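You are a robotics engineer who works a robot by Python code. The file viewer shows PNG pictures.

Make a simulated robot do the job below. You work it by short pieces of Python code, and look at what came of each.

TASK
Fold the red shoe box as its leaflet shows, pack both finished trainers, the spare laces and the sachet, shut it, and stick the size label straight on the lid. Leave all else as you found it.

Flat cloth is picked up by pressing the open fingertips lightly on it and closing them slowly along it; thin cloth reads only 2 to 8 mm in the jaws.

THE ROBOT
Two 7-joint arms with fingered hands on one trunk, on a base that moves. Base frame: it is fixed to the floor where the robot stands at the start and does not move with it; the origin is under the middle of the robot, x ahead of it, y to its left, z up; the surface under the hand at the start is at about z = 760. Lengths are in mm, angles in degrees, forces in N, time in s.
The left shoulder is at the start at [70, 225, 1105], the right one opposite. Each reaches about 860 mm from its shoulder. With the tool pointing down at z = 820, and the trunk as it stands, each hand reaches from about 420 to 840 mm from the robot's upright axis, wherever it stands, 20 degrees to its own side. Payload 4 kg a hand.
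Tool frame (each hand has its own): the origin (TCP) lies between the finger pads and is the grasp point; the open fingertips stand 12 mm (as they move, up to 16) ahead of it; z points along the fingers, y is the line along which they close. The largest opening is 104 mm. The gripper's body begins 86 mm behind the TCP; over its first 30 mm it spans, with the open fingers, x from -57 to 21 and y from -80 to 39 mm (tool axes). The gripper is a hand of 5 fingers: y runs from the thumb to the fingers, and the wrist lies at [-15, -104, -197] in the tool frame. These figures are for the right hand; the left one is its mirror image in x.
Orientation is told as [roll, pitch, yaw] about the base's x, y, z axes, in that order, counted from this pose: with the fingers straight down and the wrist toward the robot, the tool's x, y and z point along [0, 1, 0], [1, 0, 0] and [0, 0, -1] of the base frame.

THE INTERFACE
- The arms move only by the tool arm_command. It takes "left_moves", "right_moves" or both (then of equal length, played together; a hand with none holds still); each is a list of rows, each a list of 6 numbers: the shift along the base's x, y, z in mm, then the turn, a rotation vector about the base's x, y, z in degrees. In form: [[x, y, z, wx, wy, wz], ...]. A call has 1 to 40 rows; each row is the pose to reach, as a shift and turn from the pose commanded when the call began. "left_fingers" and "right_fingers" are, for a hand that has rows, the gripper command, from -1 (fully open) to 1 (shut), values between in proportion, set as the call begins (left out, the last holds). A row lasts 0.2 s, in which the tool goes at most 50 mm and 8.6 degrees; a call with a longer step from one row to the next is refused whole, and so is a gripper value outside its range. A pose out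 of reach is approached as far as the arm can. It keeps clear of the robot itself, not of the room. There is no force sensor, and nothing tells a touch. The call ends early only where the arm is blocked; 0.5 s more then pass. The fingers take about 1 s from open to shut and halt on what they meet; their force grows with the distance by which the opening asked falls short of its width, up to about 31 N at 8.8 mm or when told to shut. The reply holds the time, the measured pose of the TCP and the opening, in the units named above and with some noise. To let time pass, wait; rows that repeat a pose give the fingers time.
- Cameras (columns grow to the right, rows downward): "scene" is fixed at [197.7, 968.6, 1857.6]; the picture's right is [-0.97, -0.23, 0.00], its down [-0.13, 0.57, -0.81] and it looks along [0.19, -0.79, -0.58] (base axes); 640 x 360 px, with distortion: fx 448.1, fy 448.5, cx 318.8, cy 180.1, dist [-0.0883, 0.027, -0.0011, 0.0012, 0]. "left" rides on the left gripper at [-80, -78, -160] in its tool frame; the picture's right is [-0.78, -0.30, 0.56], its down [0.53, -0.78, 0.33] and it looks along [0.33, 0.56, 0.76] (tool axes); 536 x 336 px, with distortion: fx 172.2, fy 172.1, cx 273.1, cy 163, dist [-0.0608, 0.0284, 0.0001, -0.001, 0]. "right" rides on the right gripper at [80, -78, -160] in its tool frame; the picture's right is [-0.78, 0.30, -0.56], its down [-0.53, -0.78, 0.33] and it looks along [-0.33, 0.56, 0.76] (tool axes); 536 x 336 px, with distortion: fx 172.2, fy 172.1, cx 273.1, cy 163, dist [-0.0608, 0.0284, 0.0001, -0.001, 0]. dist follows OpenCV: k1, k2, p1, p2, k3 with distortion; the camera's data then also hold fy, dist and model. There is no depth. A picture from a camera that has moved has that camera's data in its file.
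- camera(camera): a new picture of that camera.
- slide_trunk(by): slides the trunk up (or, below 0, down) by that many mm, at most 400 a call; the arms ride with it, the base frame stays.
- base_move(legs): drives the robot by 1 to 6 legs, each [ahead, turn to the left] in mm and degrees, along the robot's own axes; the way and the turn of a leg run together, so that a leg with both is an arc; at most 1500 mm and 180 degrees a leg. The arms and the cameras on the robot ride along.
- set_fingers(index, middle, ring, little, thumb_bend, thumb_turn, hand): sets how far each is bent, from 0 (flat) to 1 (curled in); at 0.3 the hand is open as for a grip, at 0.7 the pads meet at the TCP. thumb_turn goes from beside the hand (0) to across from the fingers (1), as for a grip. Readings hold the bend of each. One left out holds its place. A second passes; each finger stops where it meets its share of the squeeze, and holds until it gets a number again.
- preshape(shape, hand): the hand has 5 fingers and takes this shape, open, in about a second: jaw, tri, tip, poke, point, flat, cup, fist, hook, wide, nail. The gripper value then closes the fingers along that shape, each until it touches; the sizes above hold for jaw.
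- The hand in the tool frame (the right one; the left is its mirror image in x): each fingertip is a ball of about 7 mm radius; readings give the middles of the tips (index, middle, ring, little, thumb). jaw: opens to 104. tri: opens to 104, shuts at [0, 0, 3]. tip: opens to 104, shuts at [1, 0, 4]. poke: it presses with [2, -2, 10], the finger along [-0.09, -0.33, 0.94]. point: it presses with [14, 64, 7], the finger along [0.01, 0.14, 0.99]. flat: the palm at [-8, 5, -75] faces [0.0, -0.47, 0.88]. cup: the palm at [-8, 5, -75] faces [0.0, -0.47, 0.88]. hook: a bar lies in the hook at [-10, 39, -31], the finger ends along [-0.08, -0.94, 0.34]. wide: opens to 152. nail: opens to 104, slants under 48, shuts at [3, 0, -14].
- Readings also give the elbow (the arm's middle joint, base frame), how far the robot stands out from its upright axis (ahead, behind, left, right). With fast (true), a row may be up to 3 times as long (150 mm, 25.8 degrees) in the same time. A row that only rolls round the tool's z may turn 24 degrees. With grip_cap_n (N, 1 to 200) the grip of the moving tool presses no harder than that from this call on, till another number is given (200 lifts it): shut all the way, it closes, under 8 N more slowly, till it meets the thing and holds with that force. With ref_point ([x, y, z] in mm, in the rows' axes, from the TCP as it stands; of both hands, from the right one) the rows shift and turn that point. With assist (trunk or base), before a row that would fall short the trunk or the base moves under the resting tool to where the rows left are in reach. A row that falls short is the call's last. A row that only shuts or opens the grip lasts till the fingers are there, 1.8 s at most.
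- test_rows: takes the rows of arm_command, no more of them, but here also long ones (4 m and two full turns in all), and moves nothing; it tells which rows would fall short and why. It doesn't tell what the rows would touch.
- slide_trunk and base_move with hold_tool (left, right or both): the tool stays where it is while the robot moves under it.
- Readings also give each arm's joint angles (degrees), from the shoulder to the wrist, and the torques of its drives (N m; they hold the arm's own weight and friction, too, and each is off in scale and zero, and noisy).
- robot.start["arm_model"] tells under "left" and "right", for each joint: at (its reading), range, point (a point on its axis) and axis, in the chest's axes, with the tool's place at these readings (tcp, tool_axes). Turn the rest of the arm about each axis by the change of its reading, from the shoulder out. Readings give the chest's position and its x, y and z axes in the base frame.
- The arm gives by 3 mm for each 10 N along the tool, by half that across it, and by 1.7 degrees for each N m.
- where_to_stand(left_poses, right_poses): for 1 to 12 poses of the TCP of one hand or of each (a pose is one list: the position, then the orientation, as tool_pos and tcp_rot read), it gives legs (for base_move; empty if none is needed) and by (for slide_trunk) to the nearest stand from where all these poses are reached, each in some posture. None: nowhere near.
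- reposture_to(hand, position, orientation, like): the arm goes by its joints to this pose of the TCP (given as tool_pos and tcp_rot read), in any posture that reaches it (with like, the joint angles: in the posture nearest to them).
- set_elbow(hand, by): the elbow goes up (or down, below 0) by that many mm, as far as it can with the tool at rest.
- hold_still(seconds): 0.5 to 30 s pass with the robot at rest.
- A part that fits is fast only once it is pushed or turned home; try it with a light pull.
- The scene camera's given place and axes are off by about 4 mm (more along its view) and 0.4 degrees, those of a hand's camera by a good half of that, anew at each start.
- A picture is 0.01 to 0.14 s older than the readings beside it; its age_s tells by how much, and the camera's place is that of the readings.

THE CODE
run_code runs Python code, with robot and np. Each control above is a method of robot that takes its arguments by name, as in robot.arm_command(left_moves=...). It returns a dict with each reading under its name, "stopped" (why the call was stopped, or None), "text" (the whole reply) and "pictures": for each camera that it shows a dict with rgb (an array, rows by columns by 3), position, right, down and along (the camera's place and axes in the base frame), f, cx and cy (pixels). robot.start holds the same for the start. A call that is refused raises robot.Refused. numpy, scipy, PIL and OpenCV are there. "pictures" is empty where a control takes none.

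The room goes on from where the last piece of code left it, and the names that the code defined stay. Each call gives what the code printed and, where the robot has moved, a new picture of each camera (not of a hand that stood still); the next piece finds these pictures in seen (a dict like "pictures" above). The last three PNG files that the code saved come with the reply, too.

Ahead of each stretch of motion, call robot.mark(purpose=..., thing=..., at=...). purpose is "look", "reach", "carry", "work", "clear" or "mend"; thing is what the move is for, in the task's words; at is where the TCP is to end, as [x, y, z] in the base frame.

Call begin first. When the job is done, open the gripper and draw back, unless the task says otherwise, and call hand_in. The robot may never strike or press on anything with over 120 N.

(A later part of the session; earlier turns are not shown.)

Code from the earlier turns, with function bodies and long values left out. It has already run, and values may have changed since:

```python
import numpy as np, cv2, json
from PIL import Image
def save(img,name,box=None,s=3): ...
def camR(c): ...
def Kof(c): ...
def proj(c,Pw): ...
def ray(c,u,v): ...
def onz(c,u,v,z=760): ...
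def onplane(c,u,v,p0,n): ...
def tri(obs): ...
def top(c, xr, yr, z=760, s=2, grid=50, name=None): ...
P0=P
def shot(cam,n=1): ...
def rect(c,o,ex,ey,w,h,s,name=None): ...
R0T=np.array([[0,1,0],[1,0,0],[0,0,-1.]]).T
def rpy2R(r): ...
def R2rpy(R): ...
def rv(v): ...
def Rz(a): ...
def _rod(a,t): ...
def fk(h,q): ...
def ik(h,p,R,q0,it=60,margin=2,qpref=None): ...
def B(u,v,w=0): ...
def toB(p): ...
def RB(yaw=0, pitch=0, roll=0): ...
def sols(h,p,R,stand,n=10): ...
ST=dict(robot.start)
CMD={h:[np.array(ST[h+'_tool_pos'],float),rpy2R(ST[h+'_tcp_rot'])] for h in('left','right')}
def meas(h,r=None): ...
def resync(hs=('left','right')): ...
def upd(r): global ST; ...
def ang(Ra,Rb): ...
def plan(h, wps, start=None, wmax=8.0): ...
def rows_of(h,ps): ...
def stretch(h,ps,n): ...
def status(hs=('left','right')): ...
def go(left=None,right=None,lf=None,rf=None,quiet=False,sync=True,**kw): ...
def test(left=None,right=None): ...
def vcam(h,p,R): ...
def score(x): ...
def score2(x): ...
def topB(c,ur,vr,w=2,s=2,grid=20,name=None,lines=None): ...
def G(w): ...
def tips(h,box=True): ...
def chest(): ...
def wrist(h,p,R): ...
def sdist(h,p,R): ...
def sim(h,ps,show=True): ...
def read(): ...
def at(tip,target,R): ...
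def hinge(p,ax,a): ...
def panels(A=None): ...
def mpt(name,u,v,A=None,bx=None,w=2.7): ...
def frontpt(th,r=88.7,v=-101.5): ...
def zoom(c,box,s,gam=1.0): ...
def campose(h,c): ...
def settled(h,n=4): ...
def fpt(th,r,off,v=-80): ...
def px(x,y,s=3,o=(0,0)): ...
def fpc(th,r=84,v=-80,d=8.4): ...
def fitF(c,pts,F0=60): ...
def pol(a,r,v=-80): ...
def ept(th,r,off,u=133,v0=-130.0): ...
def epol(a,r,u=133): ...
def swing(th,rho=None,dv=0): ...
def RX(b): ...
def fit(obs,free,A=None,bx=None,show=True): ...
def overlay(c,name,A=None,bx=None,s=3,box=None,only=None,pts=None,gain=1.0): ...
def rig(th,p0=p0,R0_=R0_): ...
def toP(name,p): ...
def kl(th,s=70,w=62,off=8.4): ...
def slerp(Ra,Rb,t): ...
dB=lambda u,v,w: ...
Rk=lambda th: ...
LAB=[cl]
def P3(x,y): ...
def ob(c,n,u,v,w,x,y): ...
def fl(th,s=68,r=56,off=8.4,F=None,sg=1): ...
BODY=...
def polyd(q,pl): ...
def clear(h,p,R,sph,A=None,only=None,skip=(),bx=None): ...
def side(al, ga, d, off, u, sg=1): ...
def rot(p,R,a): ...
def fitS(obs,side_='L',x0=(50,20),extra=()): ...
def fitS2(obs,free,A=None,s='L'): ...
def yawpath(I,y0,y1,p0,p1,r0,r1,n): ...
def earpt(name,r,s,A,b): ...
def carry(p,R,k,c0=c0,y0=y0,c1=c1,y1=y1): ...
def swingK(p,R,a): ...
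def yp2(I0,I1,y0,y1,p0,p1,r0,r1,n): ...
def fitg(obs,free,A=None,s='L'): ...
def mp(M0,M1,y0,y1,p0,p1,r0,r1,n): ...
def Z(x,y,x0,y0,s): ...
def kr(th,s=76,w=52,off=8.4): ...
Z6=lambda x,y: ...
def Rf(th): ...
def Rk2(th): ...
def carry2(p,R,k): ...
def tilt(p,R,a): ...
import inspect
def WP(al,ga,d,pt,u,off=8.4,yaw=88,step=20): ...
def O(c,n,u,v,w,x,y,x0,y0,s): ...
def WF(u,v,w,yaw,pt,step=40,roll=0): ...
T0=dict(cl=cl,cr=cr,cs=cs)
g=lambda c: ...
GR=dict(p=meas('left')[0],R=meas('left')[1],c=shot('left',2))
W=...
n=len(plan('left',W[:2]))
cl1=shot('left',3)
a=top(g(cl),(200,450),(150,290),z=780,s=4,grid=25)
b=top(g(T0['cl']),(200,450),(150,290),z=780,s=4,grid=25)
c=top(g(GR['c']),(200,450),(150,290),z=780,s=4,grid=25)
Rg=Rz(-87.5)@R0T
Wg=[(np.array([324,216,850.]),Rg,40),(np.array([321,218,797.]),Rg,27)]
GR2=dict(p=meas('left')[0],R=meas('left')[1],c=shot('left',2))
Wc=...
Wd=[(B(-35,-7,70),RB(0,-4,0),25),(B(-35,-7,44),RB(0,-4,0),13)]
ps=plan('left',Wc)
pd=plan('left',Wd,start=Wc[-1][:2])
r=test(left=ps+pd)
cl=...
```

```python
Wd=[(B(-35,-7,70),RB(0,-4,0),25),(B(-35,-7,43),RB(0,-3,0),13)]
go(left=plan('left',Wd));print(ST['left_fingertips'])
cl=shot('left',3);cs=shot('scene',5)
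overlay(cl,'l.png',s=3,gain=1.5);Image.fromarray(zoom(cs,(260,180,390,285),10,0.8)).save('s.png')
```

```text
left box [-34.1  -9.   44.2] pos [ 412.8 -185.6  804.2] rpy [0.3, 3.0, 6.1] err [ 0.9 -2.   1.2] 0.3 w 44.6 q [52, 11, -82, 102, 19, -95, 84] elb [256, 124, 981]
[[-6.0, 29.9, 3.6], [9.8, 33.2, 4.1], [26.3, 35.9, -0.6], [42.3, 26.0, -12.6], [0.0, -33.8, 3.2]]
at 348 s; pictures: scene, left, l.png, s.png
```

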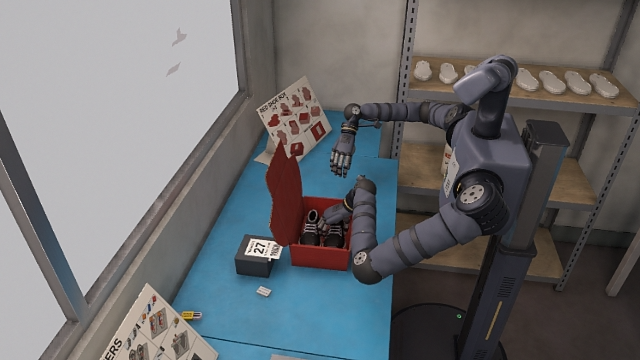

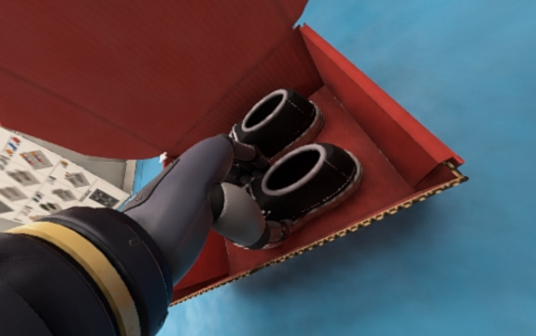

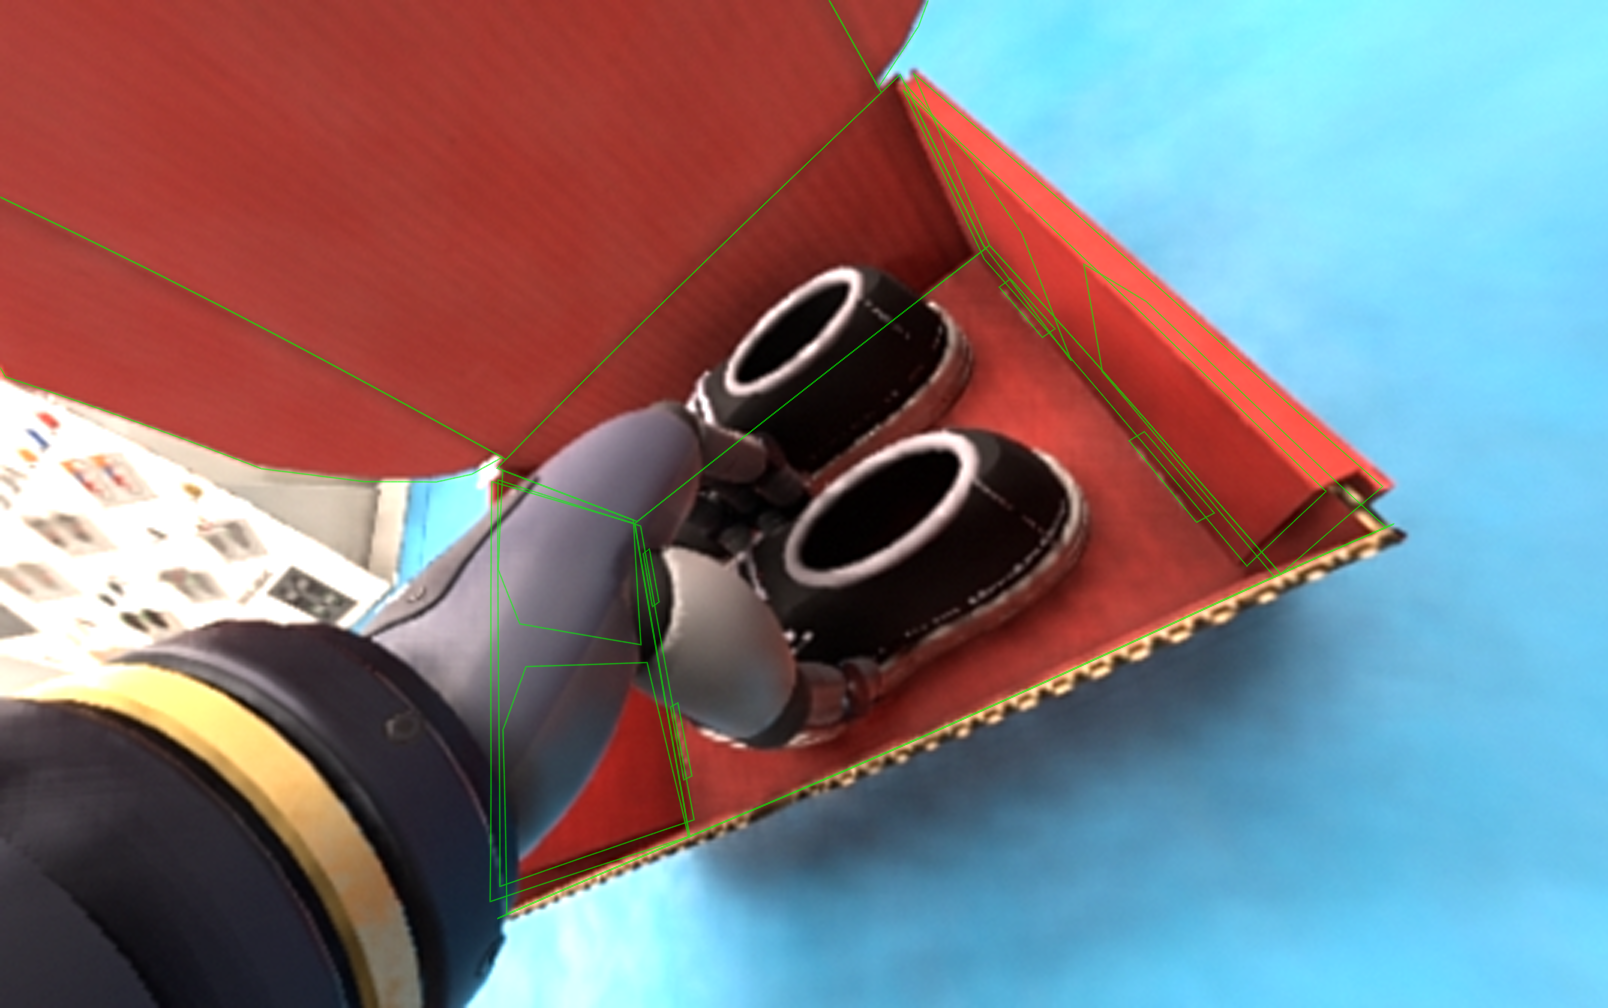

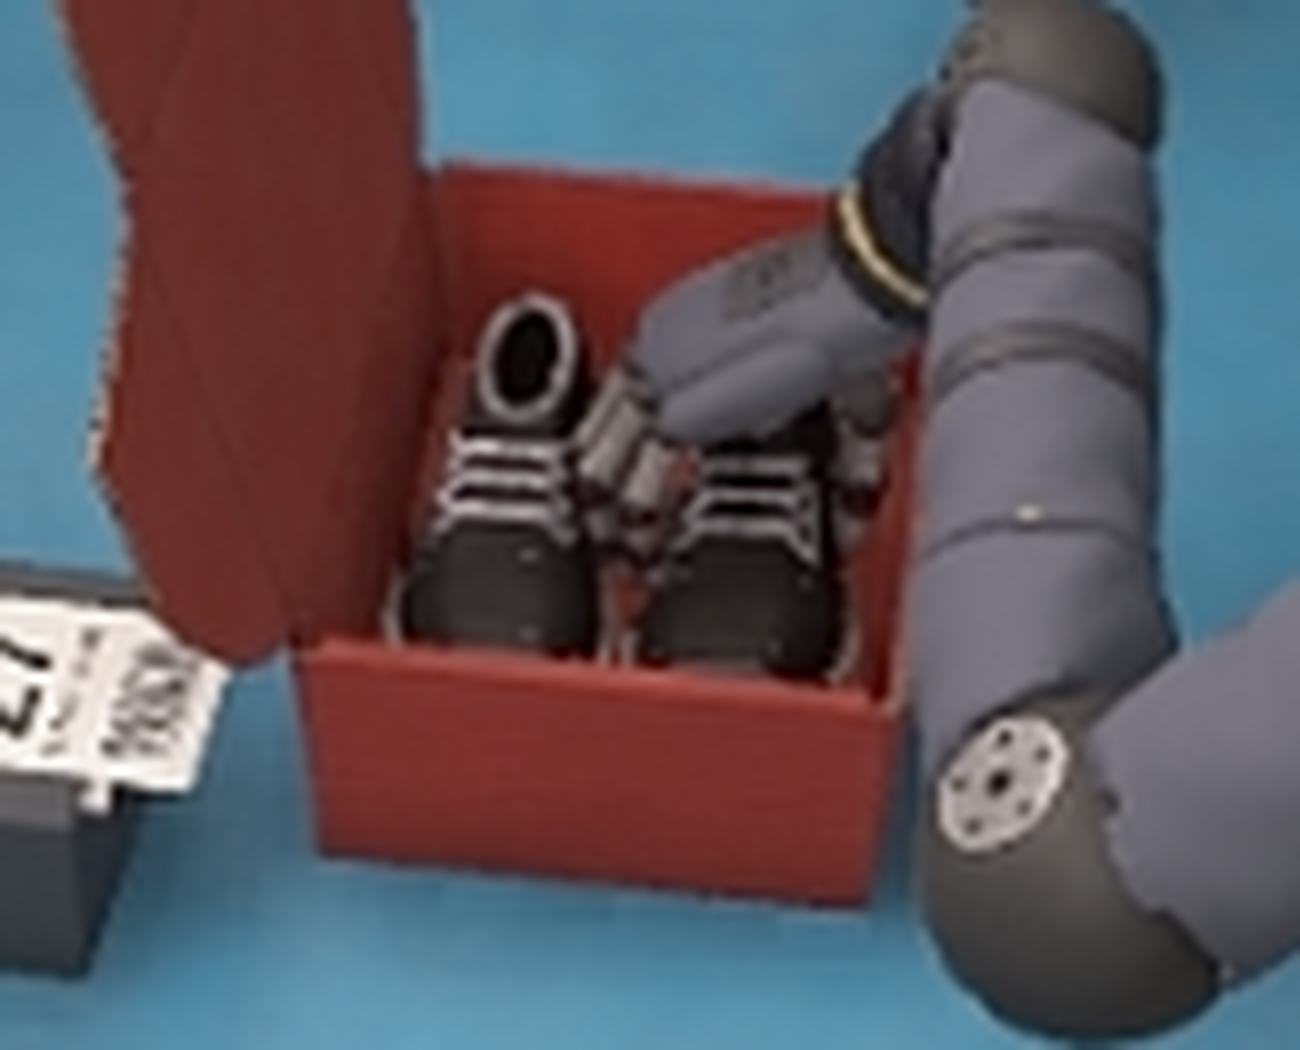

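```python
cs=shot('scene',10)
Image.fromarray(np.hstack([zoom(cs,(168,298,212,332),18,0.8),zoom(cs,(244,275,288,309),18,0.8)])).save('s.png')
Image.fromarray(np.hstack([zoom(LAB[0],(20,175,70,225),16,0.8),zoom(T0['cl'],(200,252,250,302),16,0.8)])).save('l.png')
print(LAB[0]['position'],tri([(LAB[0],43.8,198.0),(cs,187.6,314.5)]))
print(tri([(T0['cl'],)+P3(670,826),(cs,263.6,291)]))
print(robot.start['arm_model']['left'] if False else [ (j['range']) for j in robot.start['arm_model']['left']['joints']] if 'joints' in robot.start['arm_model']['left'] else robot.start['arm_model']['left'].keys())
```

```text
[ 353.5  -46.1 1002.8] (array([767.61008544, 248.9842987 , 769.97435613]), [1.3, 1.3])
(array([578.94344777, 105.35804984, 768.89179939]), [1.0, 1.0])
dict_keys(['at', 'range', 'point', 'axis', 'slides', 'tcp', 'tool_axes'])
at 348 s; pictures: s.png, l.png
```

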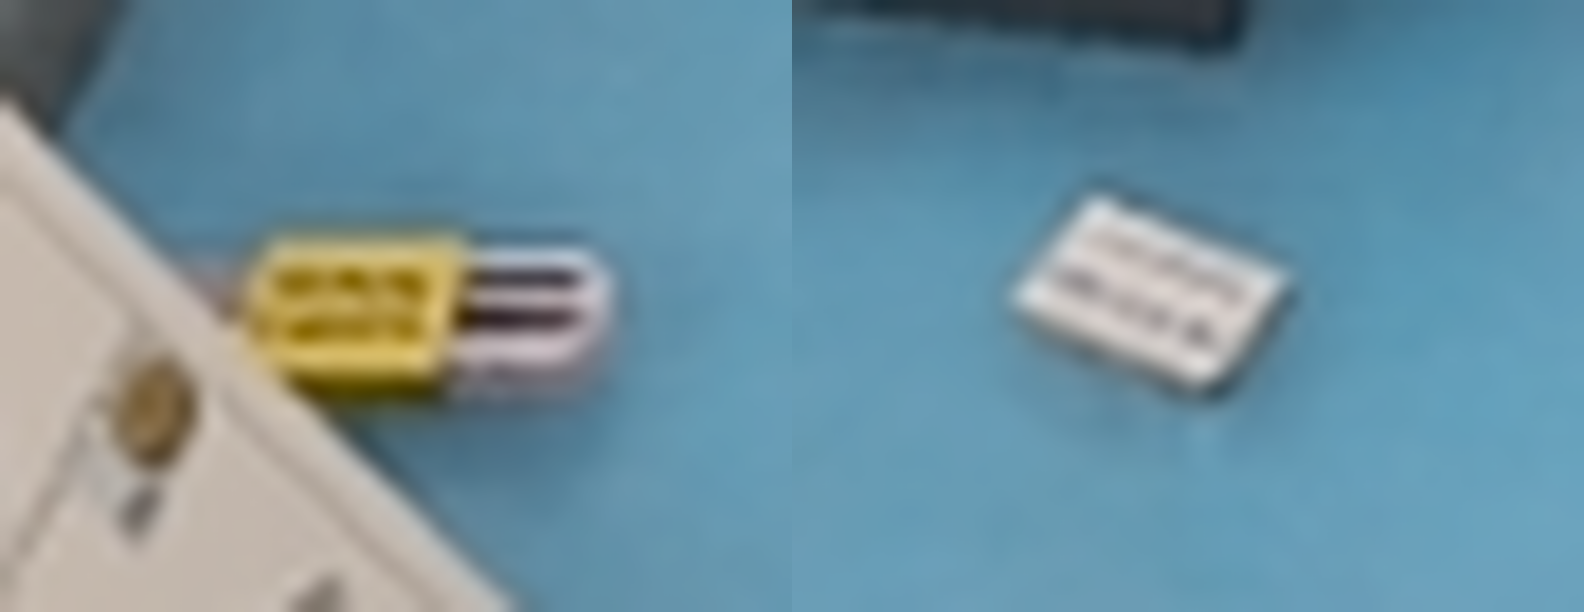

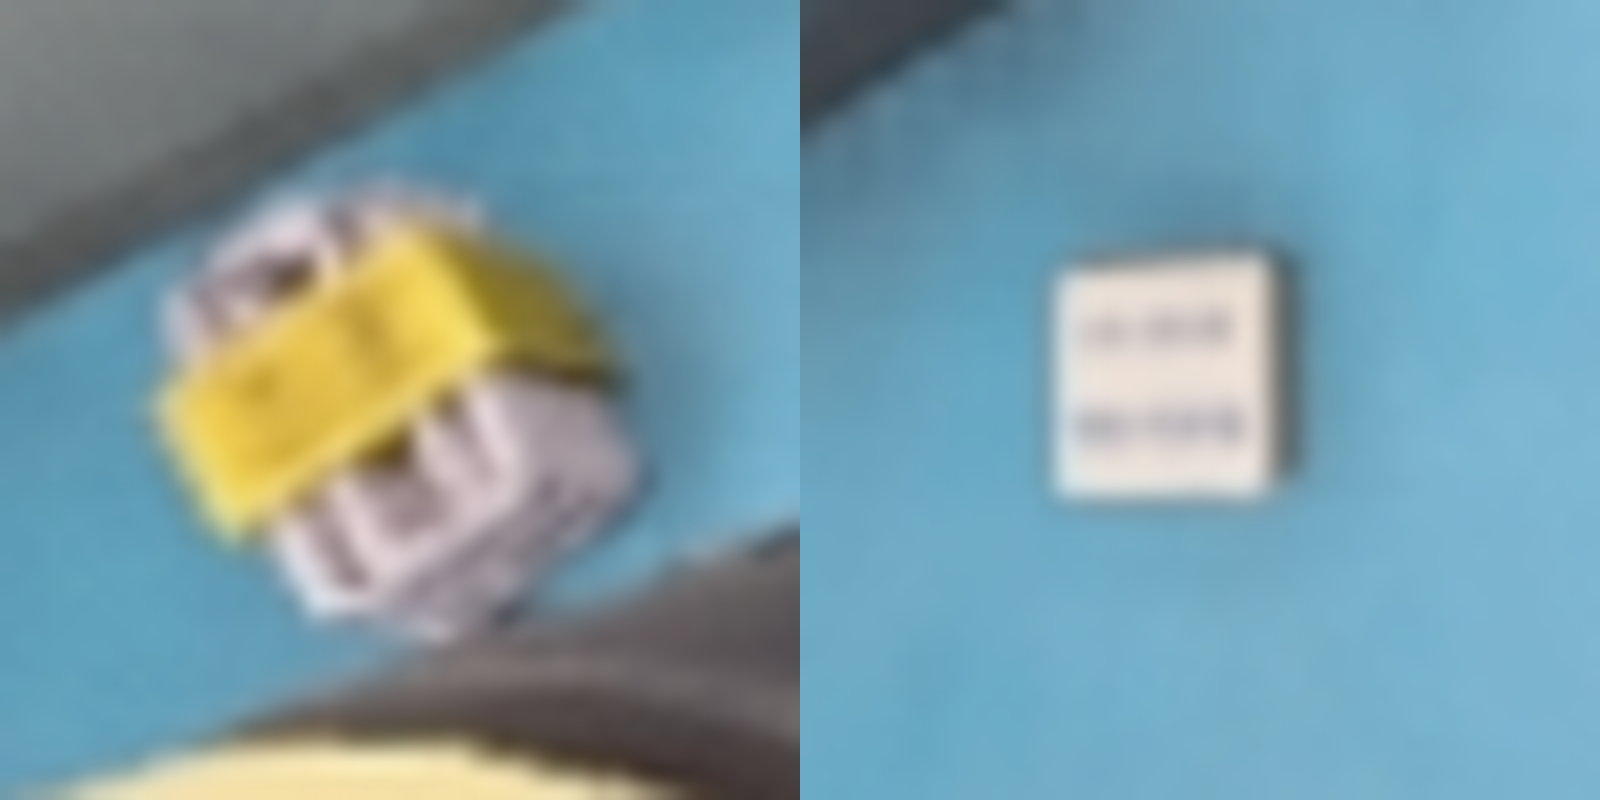

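```python
S1=lambda x,y:Z(x,y,168,298,18);S2=lambda x,y:Z(x-792,y,244,275,18);L1=lambda x,y:Z(x,y,20,175,16);L2=lambda x,y:Z(x-800,y,200,252,16)
print('band')
for s,l in [((468,238),(495,345)),((440,368),(232,548)),((272,238),(425,225)),((240,362),(150,405))]: print(tri([(cs,)+S1(*s),(LAB[0],)+L1(*l)]),onz(LAB[0],*L1(*l),774).round(0),onz(cs,*S1(*s),774).round(0))
print('bottom',onz(LAB[0],*L1(618,380),760).round(0),onz(cs,*S1(440,405),760).round(0),'end',onz(cs,*S1(615,290),772).round(0),onz(LAB[0],*L1(450,555),772).round(0))
print('sachet')
for s,l in [((1092,190),(1052,270)),((1295,272),(1272,250)),((1210,388),(1275,495)),((1007,298),(1055,498))]: print(tri([(cs,)+S2(*s),(T0['cl'],)+L2(*l)]),onz(T0['cl'],*L2(*l),765).round(0),onz(cs,*S2(*s),765).round(0))
print(robot.start['arm_model']['left']['range'])
save(cs['rgb'],'s.png',(60,230,260,360),7)
save(P0['scene']['rgb'] if 'scene' in P0 else cs['rgb'],'s0.png',None,2)
```

```text
band
(array([755.11534789, 233.85619568, 773.50873776]), [0.8, 0.8]) [753. 233. 774.] [756. 234. 774.]
(array([747.85897712, 259.05482397, 772.5952679 ]), [1.4, 1.4]) [743. 257. 774.] [749. 259. 774.]
(array([786.68323973, 242.24658081, 773.17608216]), [1.3, 1.3]) [783. 241. 774.] [788. 242. 774.]
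(array([779.68600014, 267.12844247, 773.81557214]), [1.5, 1.5]) [777. 266. 774.] [781. 266. 774.]
bottom [757. 237. 760.] [752. 256. 760.] end [728. 236. 772.] [724. 239. 772.]
sachet
(array([596.1722848 ,  87.37785806, 772.51367484]), [1.4, 1.4]) [607.  85. 765.] [598.  83. 765.]
(array([555.98362988,  95.99141462, 770.69759401]), [0.7, 0.7]) [563.  94. 765.] [557.  92. 765.]
(array([562.53025524, 123.24606039, 769.90132376]), [0.8, 0.8]) [569. 122. 765.] [564. 120. 765.]
(array([602.55495137, 113.72039903, 771.26131971]), [0.8, 0.8]) [611. 112. 765.] [604. 110. 765.]
[[-66.0, 170.0], [-23.0, 147.0], [-147.0, 147.0], [2.0, 144.0], [-164.0, 164.0], [-115.0, 115.0], [-172.0, 172.0]]
at 348 s; pictures: s.png, s0.png
```

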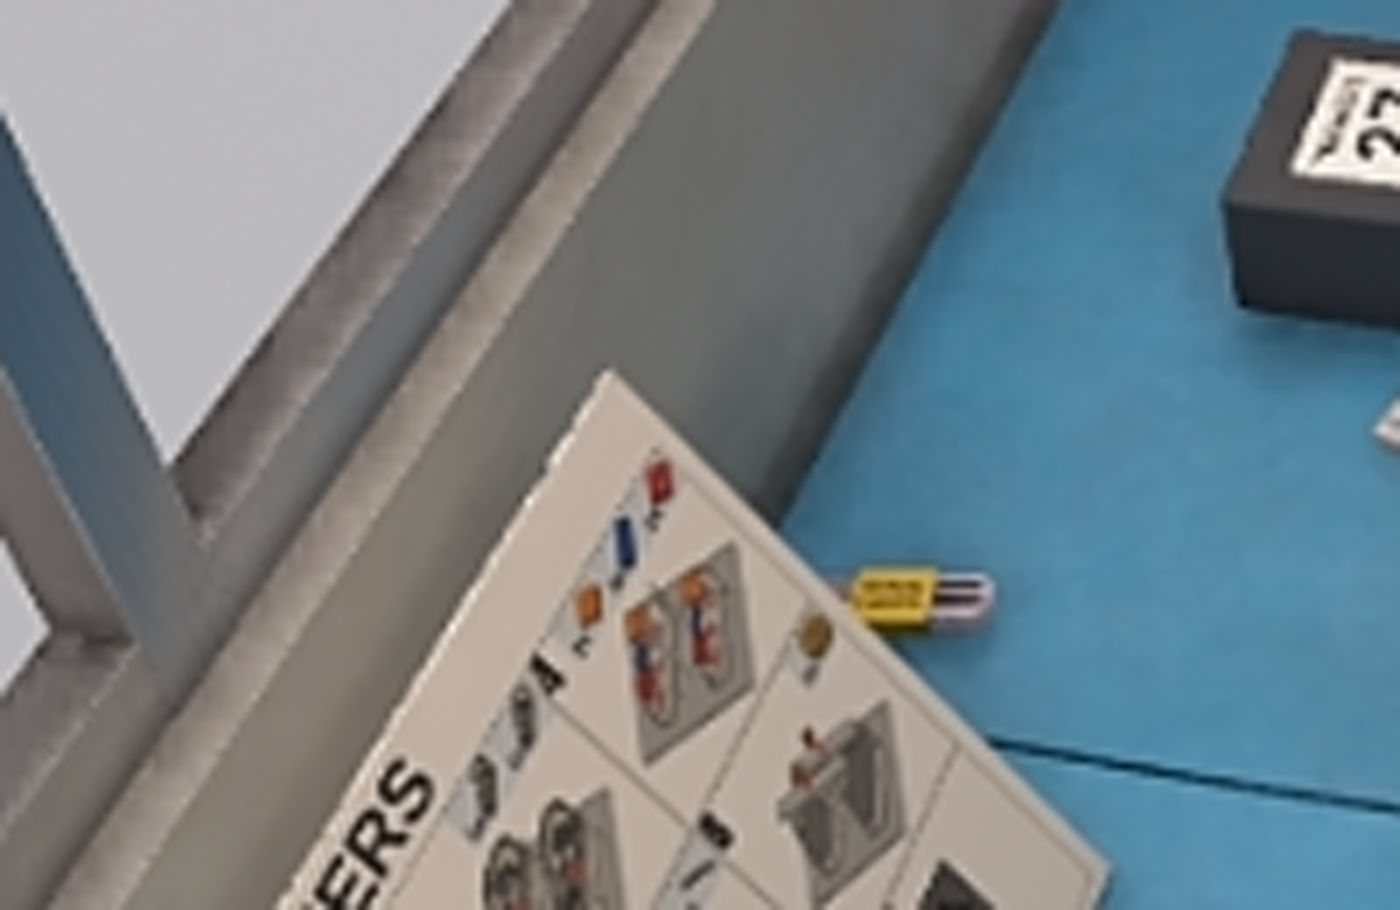

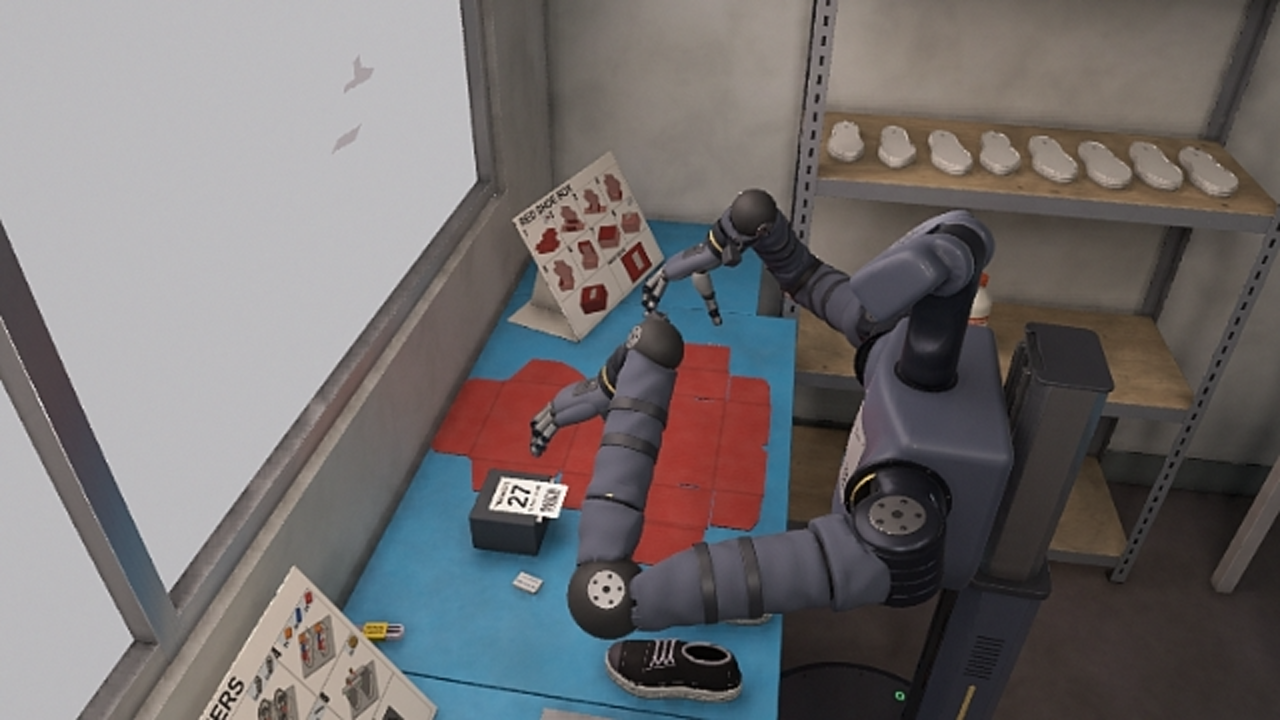

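```python
def RT(yaw,tilt=0,pitch=0):
    # base yaw; tilt about the jaw axis, >0 tips the left hand's fingers toward its tool +x
    return Rz(yaw)@rv([0,-pitch,0])@R0T@rv([0,tilt,0])
Rl=RT(-75,36);print(Rl.round(2))
LP=np.array([757,247.8,772.])
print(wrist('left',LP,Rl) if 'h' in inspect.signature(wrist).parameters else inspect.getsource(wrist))
W=[(B(-35,-8,85),RB(0,-3,0),20),(B(-38,0,135),RB(-4,0,0),30),(np.array([390,-20,925.]),Rz(-35)@R0T,48),(np.array([450,130,905.]),RT(-62,12),48),(np.array([560,190,865.]),RT(-75,28),48)]
ps=plan('left',W);o=sim('left',ps)
TIPS_L={**BODY,'a':(0,40,3,8),'b':(0,-40,3,8),'c':(-10,50,-40,12),'d':(-40,45,-30,12)}
for p,R in ps[4:]: print(p.round(0),clear('left',p,R,TIPS_L))
```

```text
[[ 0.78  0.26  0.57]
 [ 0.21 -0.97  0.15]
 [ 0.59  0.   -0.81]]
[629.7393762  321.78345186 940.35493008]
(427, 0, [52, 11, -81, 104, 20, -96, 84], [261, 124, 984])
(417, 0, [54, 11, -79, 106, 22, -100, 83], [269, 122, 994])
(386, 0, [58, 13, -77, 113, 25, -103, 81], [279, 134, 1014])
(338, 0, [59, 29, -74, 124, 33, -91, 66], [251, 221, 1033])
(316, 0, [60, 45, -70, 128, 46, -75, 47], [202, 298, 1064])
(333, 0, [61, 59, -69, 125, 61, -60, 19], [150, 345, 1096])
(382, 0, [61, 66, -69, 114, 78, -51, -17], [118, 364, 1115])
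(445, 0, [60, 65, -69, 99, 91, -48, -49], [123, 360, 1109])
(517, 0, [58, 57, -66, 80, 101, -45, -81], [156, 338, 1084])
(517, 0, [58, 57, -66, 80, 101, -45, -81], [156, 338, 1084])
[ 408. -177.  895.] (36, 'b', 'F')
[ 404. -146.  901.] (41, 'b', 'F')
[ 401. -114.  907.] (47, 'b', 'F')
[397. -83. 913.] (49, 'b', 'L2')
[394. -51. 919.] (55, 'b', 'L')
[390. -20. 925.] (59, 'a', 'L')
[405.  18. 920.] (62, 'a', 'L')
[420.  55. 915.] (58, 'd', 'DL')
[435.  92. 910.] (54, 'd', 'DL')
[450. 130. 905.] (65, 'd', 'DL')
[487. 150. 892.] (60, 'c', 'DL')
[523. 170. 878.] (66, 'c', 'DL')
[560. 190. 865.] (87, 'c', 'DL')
at 348 s; pictures: none, as the robot has not moved
```

```python
robot.mark(purpose='clear',thing='far trainer',at=W[1][0].round().tolist())
go(left=plan('left',[(B(-34,-8,45),RB(0,-3,0),1.0)]),lf=G(64));print(ST['left_fingertips'])
n=len(plan('left',W[:2]));ps=plan('left',W)
go(left=ps[:n],quiet=True);cl1=shot('left',3)
robot.mark(purpose='reach',thing='spare laces',at=LP.round().tolist())
go(left=ps[n:])
cl=shot('left',4);cs=shot('scene',5)
overlay(cl1,'l.png',s=3,gain=1.5);save(cl['rgb'],'l2.png',None,3);Image.fromarray(zoom(cs,(260,180,390,285),10,0.8)).save('s.png')
```

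```text
left box [-32.7  -9.4  45.8] pos [ 414.2 -185.8  805.8] rpy [0.2, 3.3, 6.1] err [ 1.3 -1.4  0.8] 0.4 w 66.8 q [52, 11, -81, 102, 19, -95, 84] elb [256, 124, 981]
[[-6.5, 39.0, 4.1], [10.7, 39.9, 3.9], [26.8, 39.4, 0.3], [42.3, 41.0, -11.0], [0.0, -39.6, 3.2]]
left box [150.2 349.  108. ] pos [558.3 189.8 868. ] rpy [27.9, -0.2, -74.9] err [-1.7 -0.   3. ] 0.2 w 66.3 q [57, 56, -64, 80, 100, -46, -80] elb [155, 338, 1083]
at 354 s; pictures: scene, left, l.png, l2.png, s.png
```

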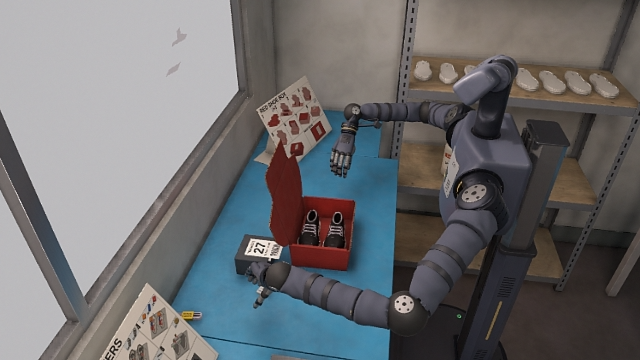

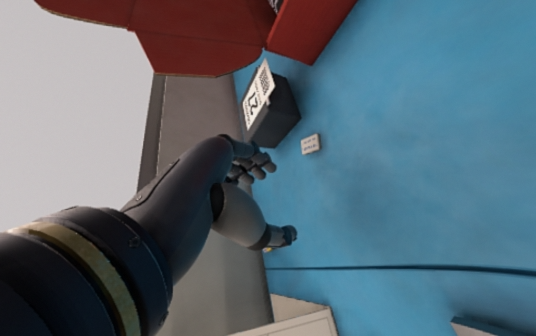

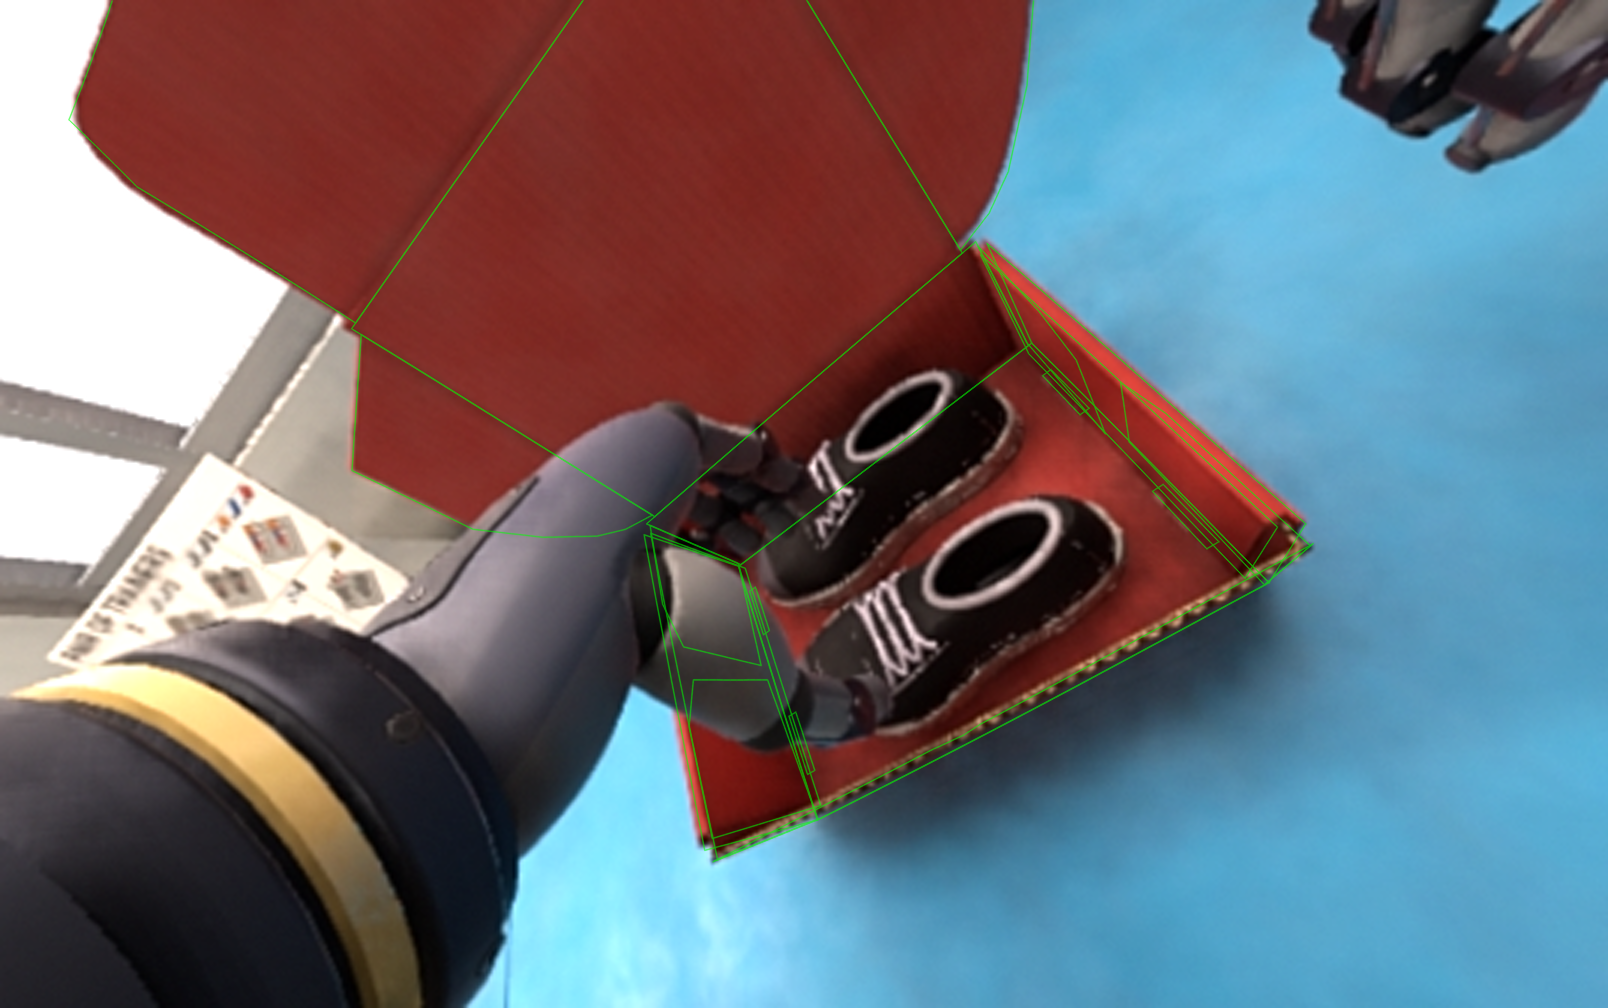

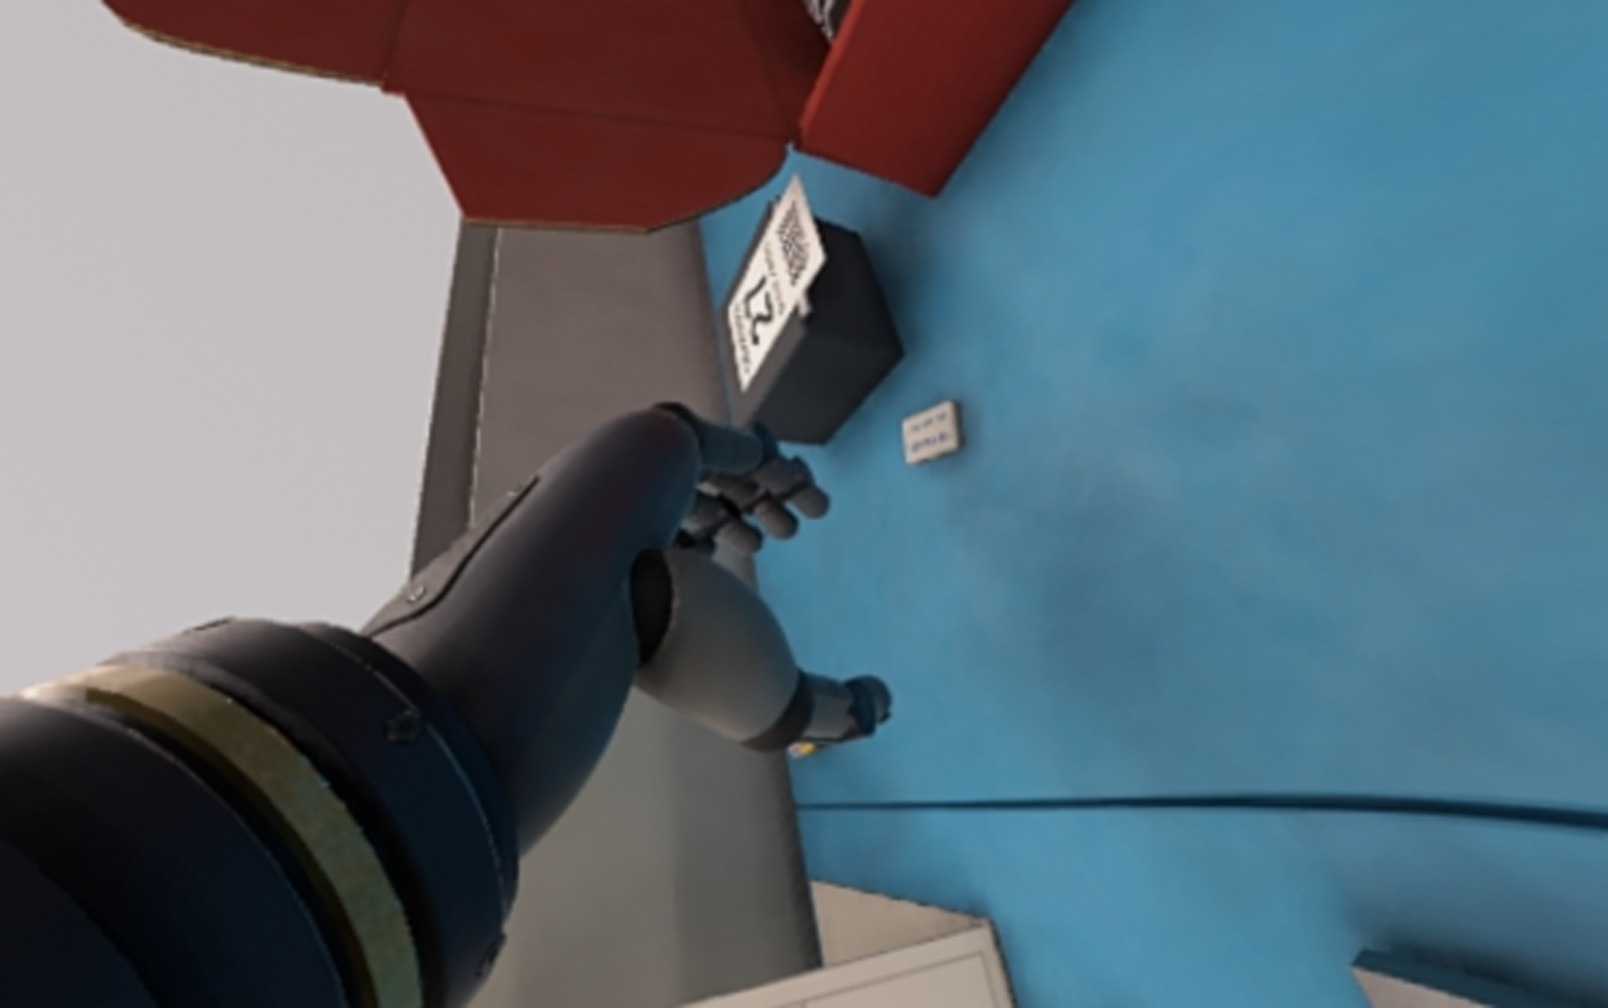

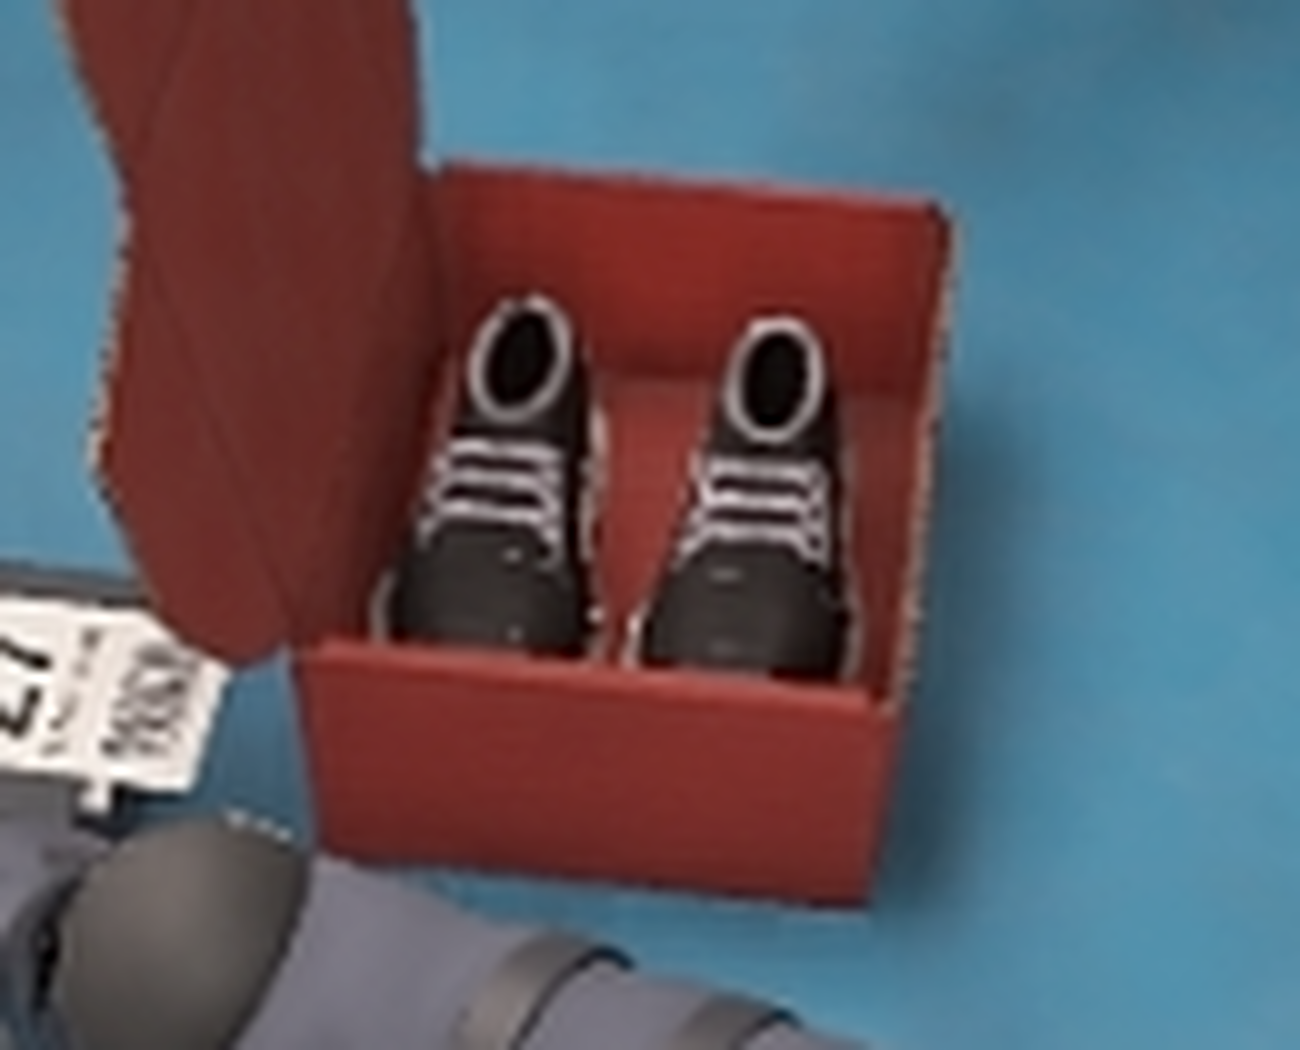

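```python
LAB.append(cl);IN2=cl1
robot.mark(purpose='reach',thing='spare laces',at=LP.round().tolist())
r=upd(robot.base_move(legs=[[80,0]],hold_tool='right'));print(r['stopped'],r['robot x, y, heading'] if 'robot x, y, heading' in r else '')
resync(['left','right']);status()
r=upd(robot.preshape(shape='tip',hand='left'));print(ST['left_fingertips'],ST['left_gripper_width'])
cl=shot('left',4);save(cl['rgb'],'l2.png',None,3);LAB.append(cl)
print(ST['chest position'])
```

```text
None [30.1, -162.5, 4.4]
left box [232.7 347.9 106.8] pos [640.5 197.4 866.8] rpy [28.0, -0.1, -74.7] err [0. 0. 0.] 0.0 w 66.3 q [57, 56, -64, 80, 100, -46, -80] elb [235, 346, 1085]
right box [ -46.1 -238.5  149. ] pos [ 425.  -415.1  909. ] rpy [0.1, -9.9, 85.3] err [0. 0. 0.] 0.0 w 58.1 q [10, 85, -25, 117, 123, -55, -70] elb [168, -702, 1146]
[[0.4, 59.1, 1.9], [8.6, -2.9, -45.2], [25.5, -7.2, -49.5], [37.6, -9.0, -57.4], [0.5, -59.1, 2.3]] 97.6
[31.0, -161.9, 1179.7]
at 358 s; pictures: scene, right, left, l2.png
```

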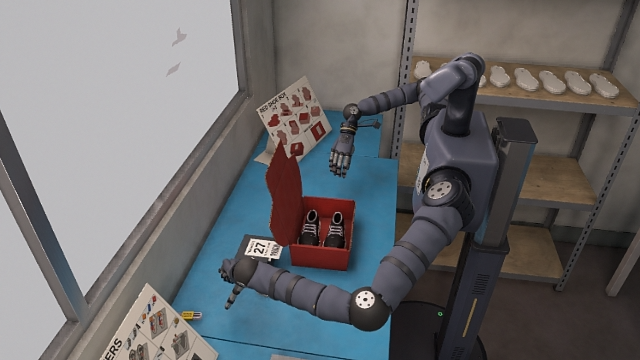

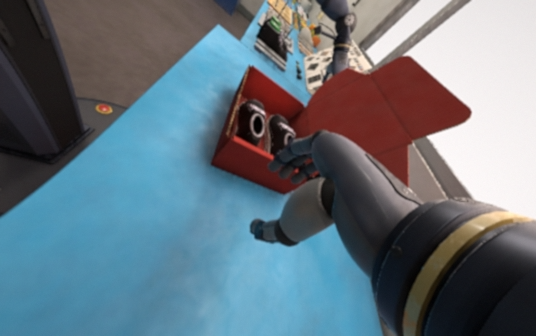

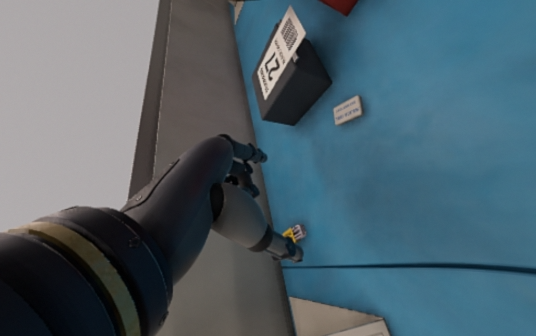

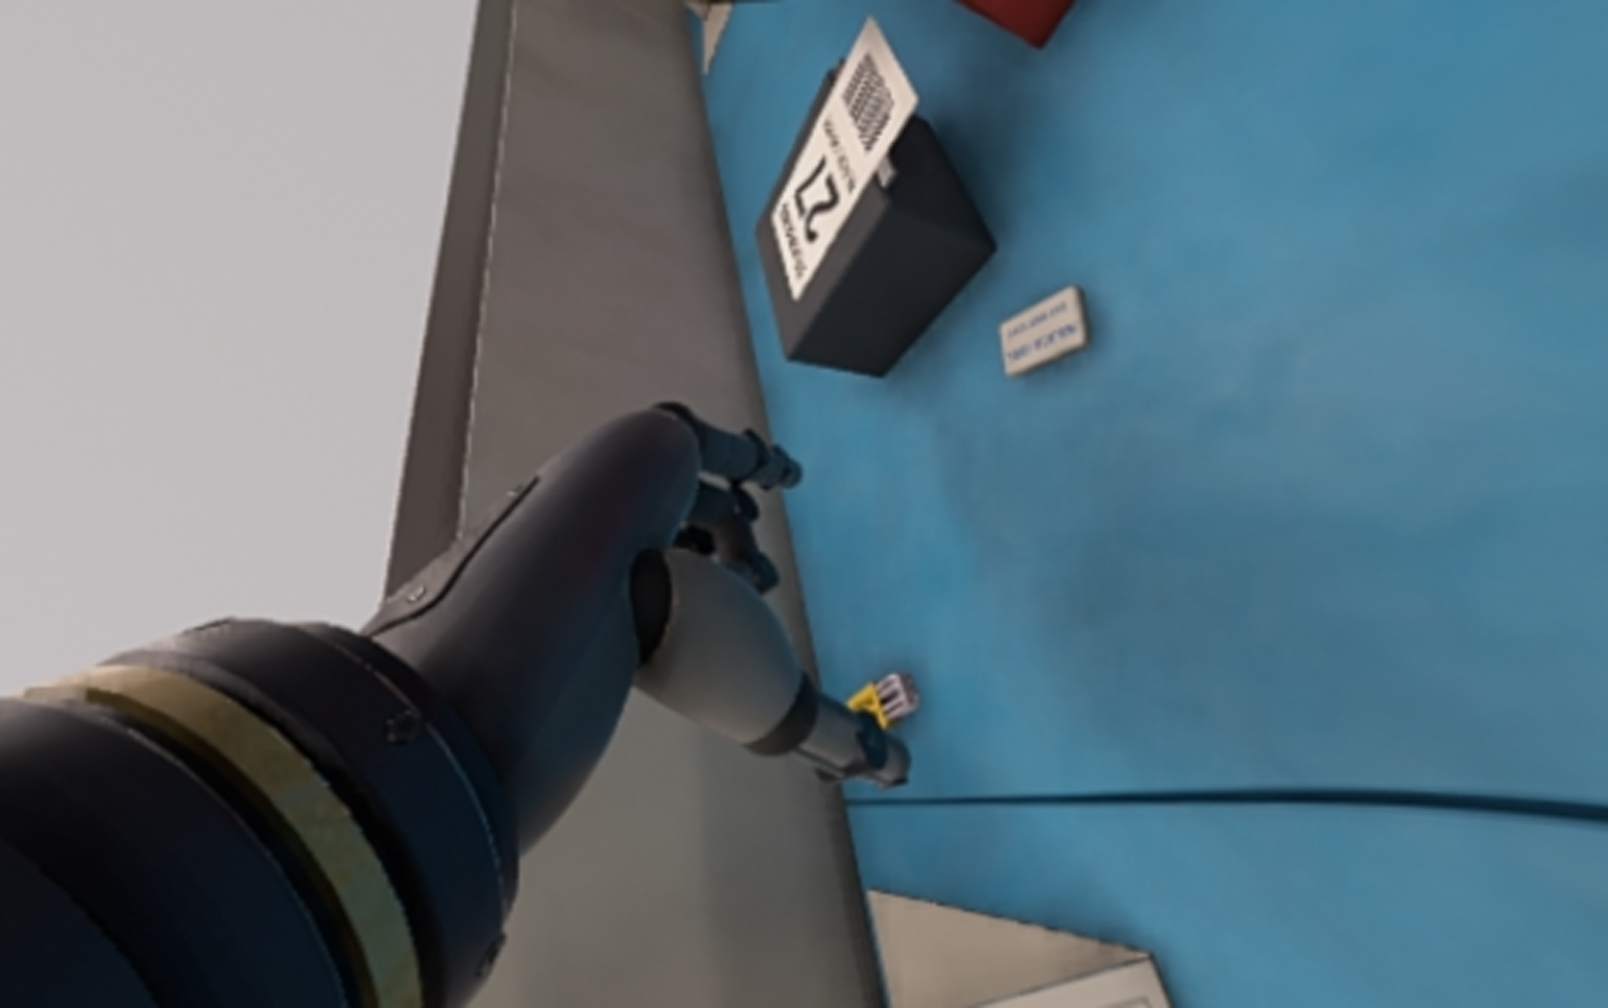

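```python
print(onz(cl,*P3(871,684),773.5).round(1),onz(cl,*P3(886,726),773.5).round(1))
W=[(np.array([715,238,825.]),RT(-75,34),45),(LP-Rl[:,2]*28,Rl,25)]
ps=plan('left',W);o=sim('left',ps+plan('left',[(LP,Rl,10)],start=W[-1][:2]))
go(left=ps,lf=G(50));print(ST['left_fingertips'])
cl=shot('left',4)
a=top(g(cl),(700,820),(200,300),z=773.5,s=7,grid=10);Image.fromarray(a).save('t.png');Image.fromarray(zoom(cl,(220,120,340,270),8,0.7)).save('l.png')
```

```text
[757.7 235.2 773.5] [750.8 260.1 773.5]
(541, 0, [57, 53, -63, 72, 102, -46, -87], [250, 332, 1071])
(568, 0, [57, 48, -61, 63, 104, -46, -96], [268, 316, 1061])
(594, 0, [58, 43, -59, 51, 107, -47, -106], [288, 294, 1052])
(609, 0, [58, 39, -58, 44, 108, -47, -112], [303, 277, 1046])
(624, 0, [59, 34, -56, 33, 110, -48, -120], [320, 254, 1042])
(632, 0, [60, 30, -55, 26, 111, -50, -124], [332, 238, 1044])
(640, 0, [63, 25, -53, 15, 113, -52, -131], [352, 214, 1051])
(648, 6, [63, 24, -51, 13, 112, -52, -133], [353, 208, 1049])
(648, 6, [63, 24, -51, 13, 112, -52, -133], [353, 208, 1049])
left box [336.6 382.2  35.3] pos [740.2 242.5 795.3] rpy [35.9, -0.1, -75.1] err [-1.  -0.9  0.6] 0.2 w 47.1 q [58, 33, -54, 33, 109, -49, -120] elb [319, 251, 1039]
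[[0.6, 30.5, 3.4], [9.2, -2.7, -47.2], [25.7, -6.9, -55.3], [35.6, -9.2, -61.8], [0.2, -32.0, 2.6]]
at 362 s; pictures: scene, left, t.png, l.png
```

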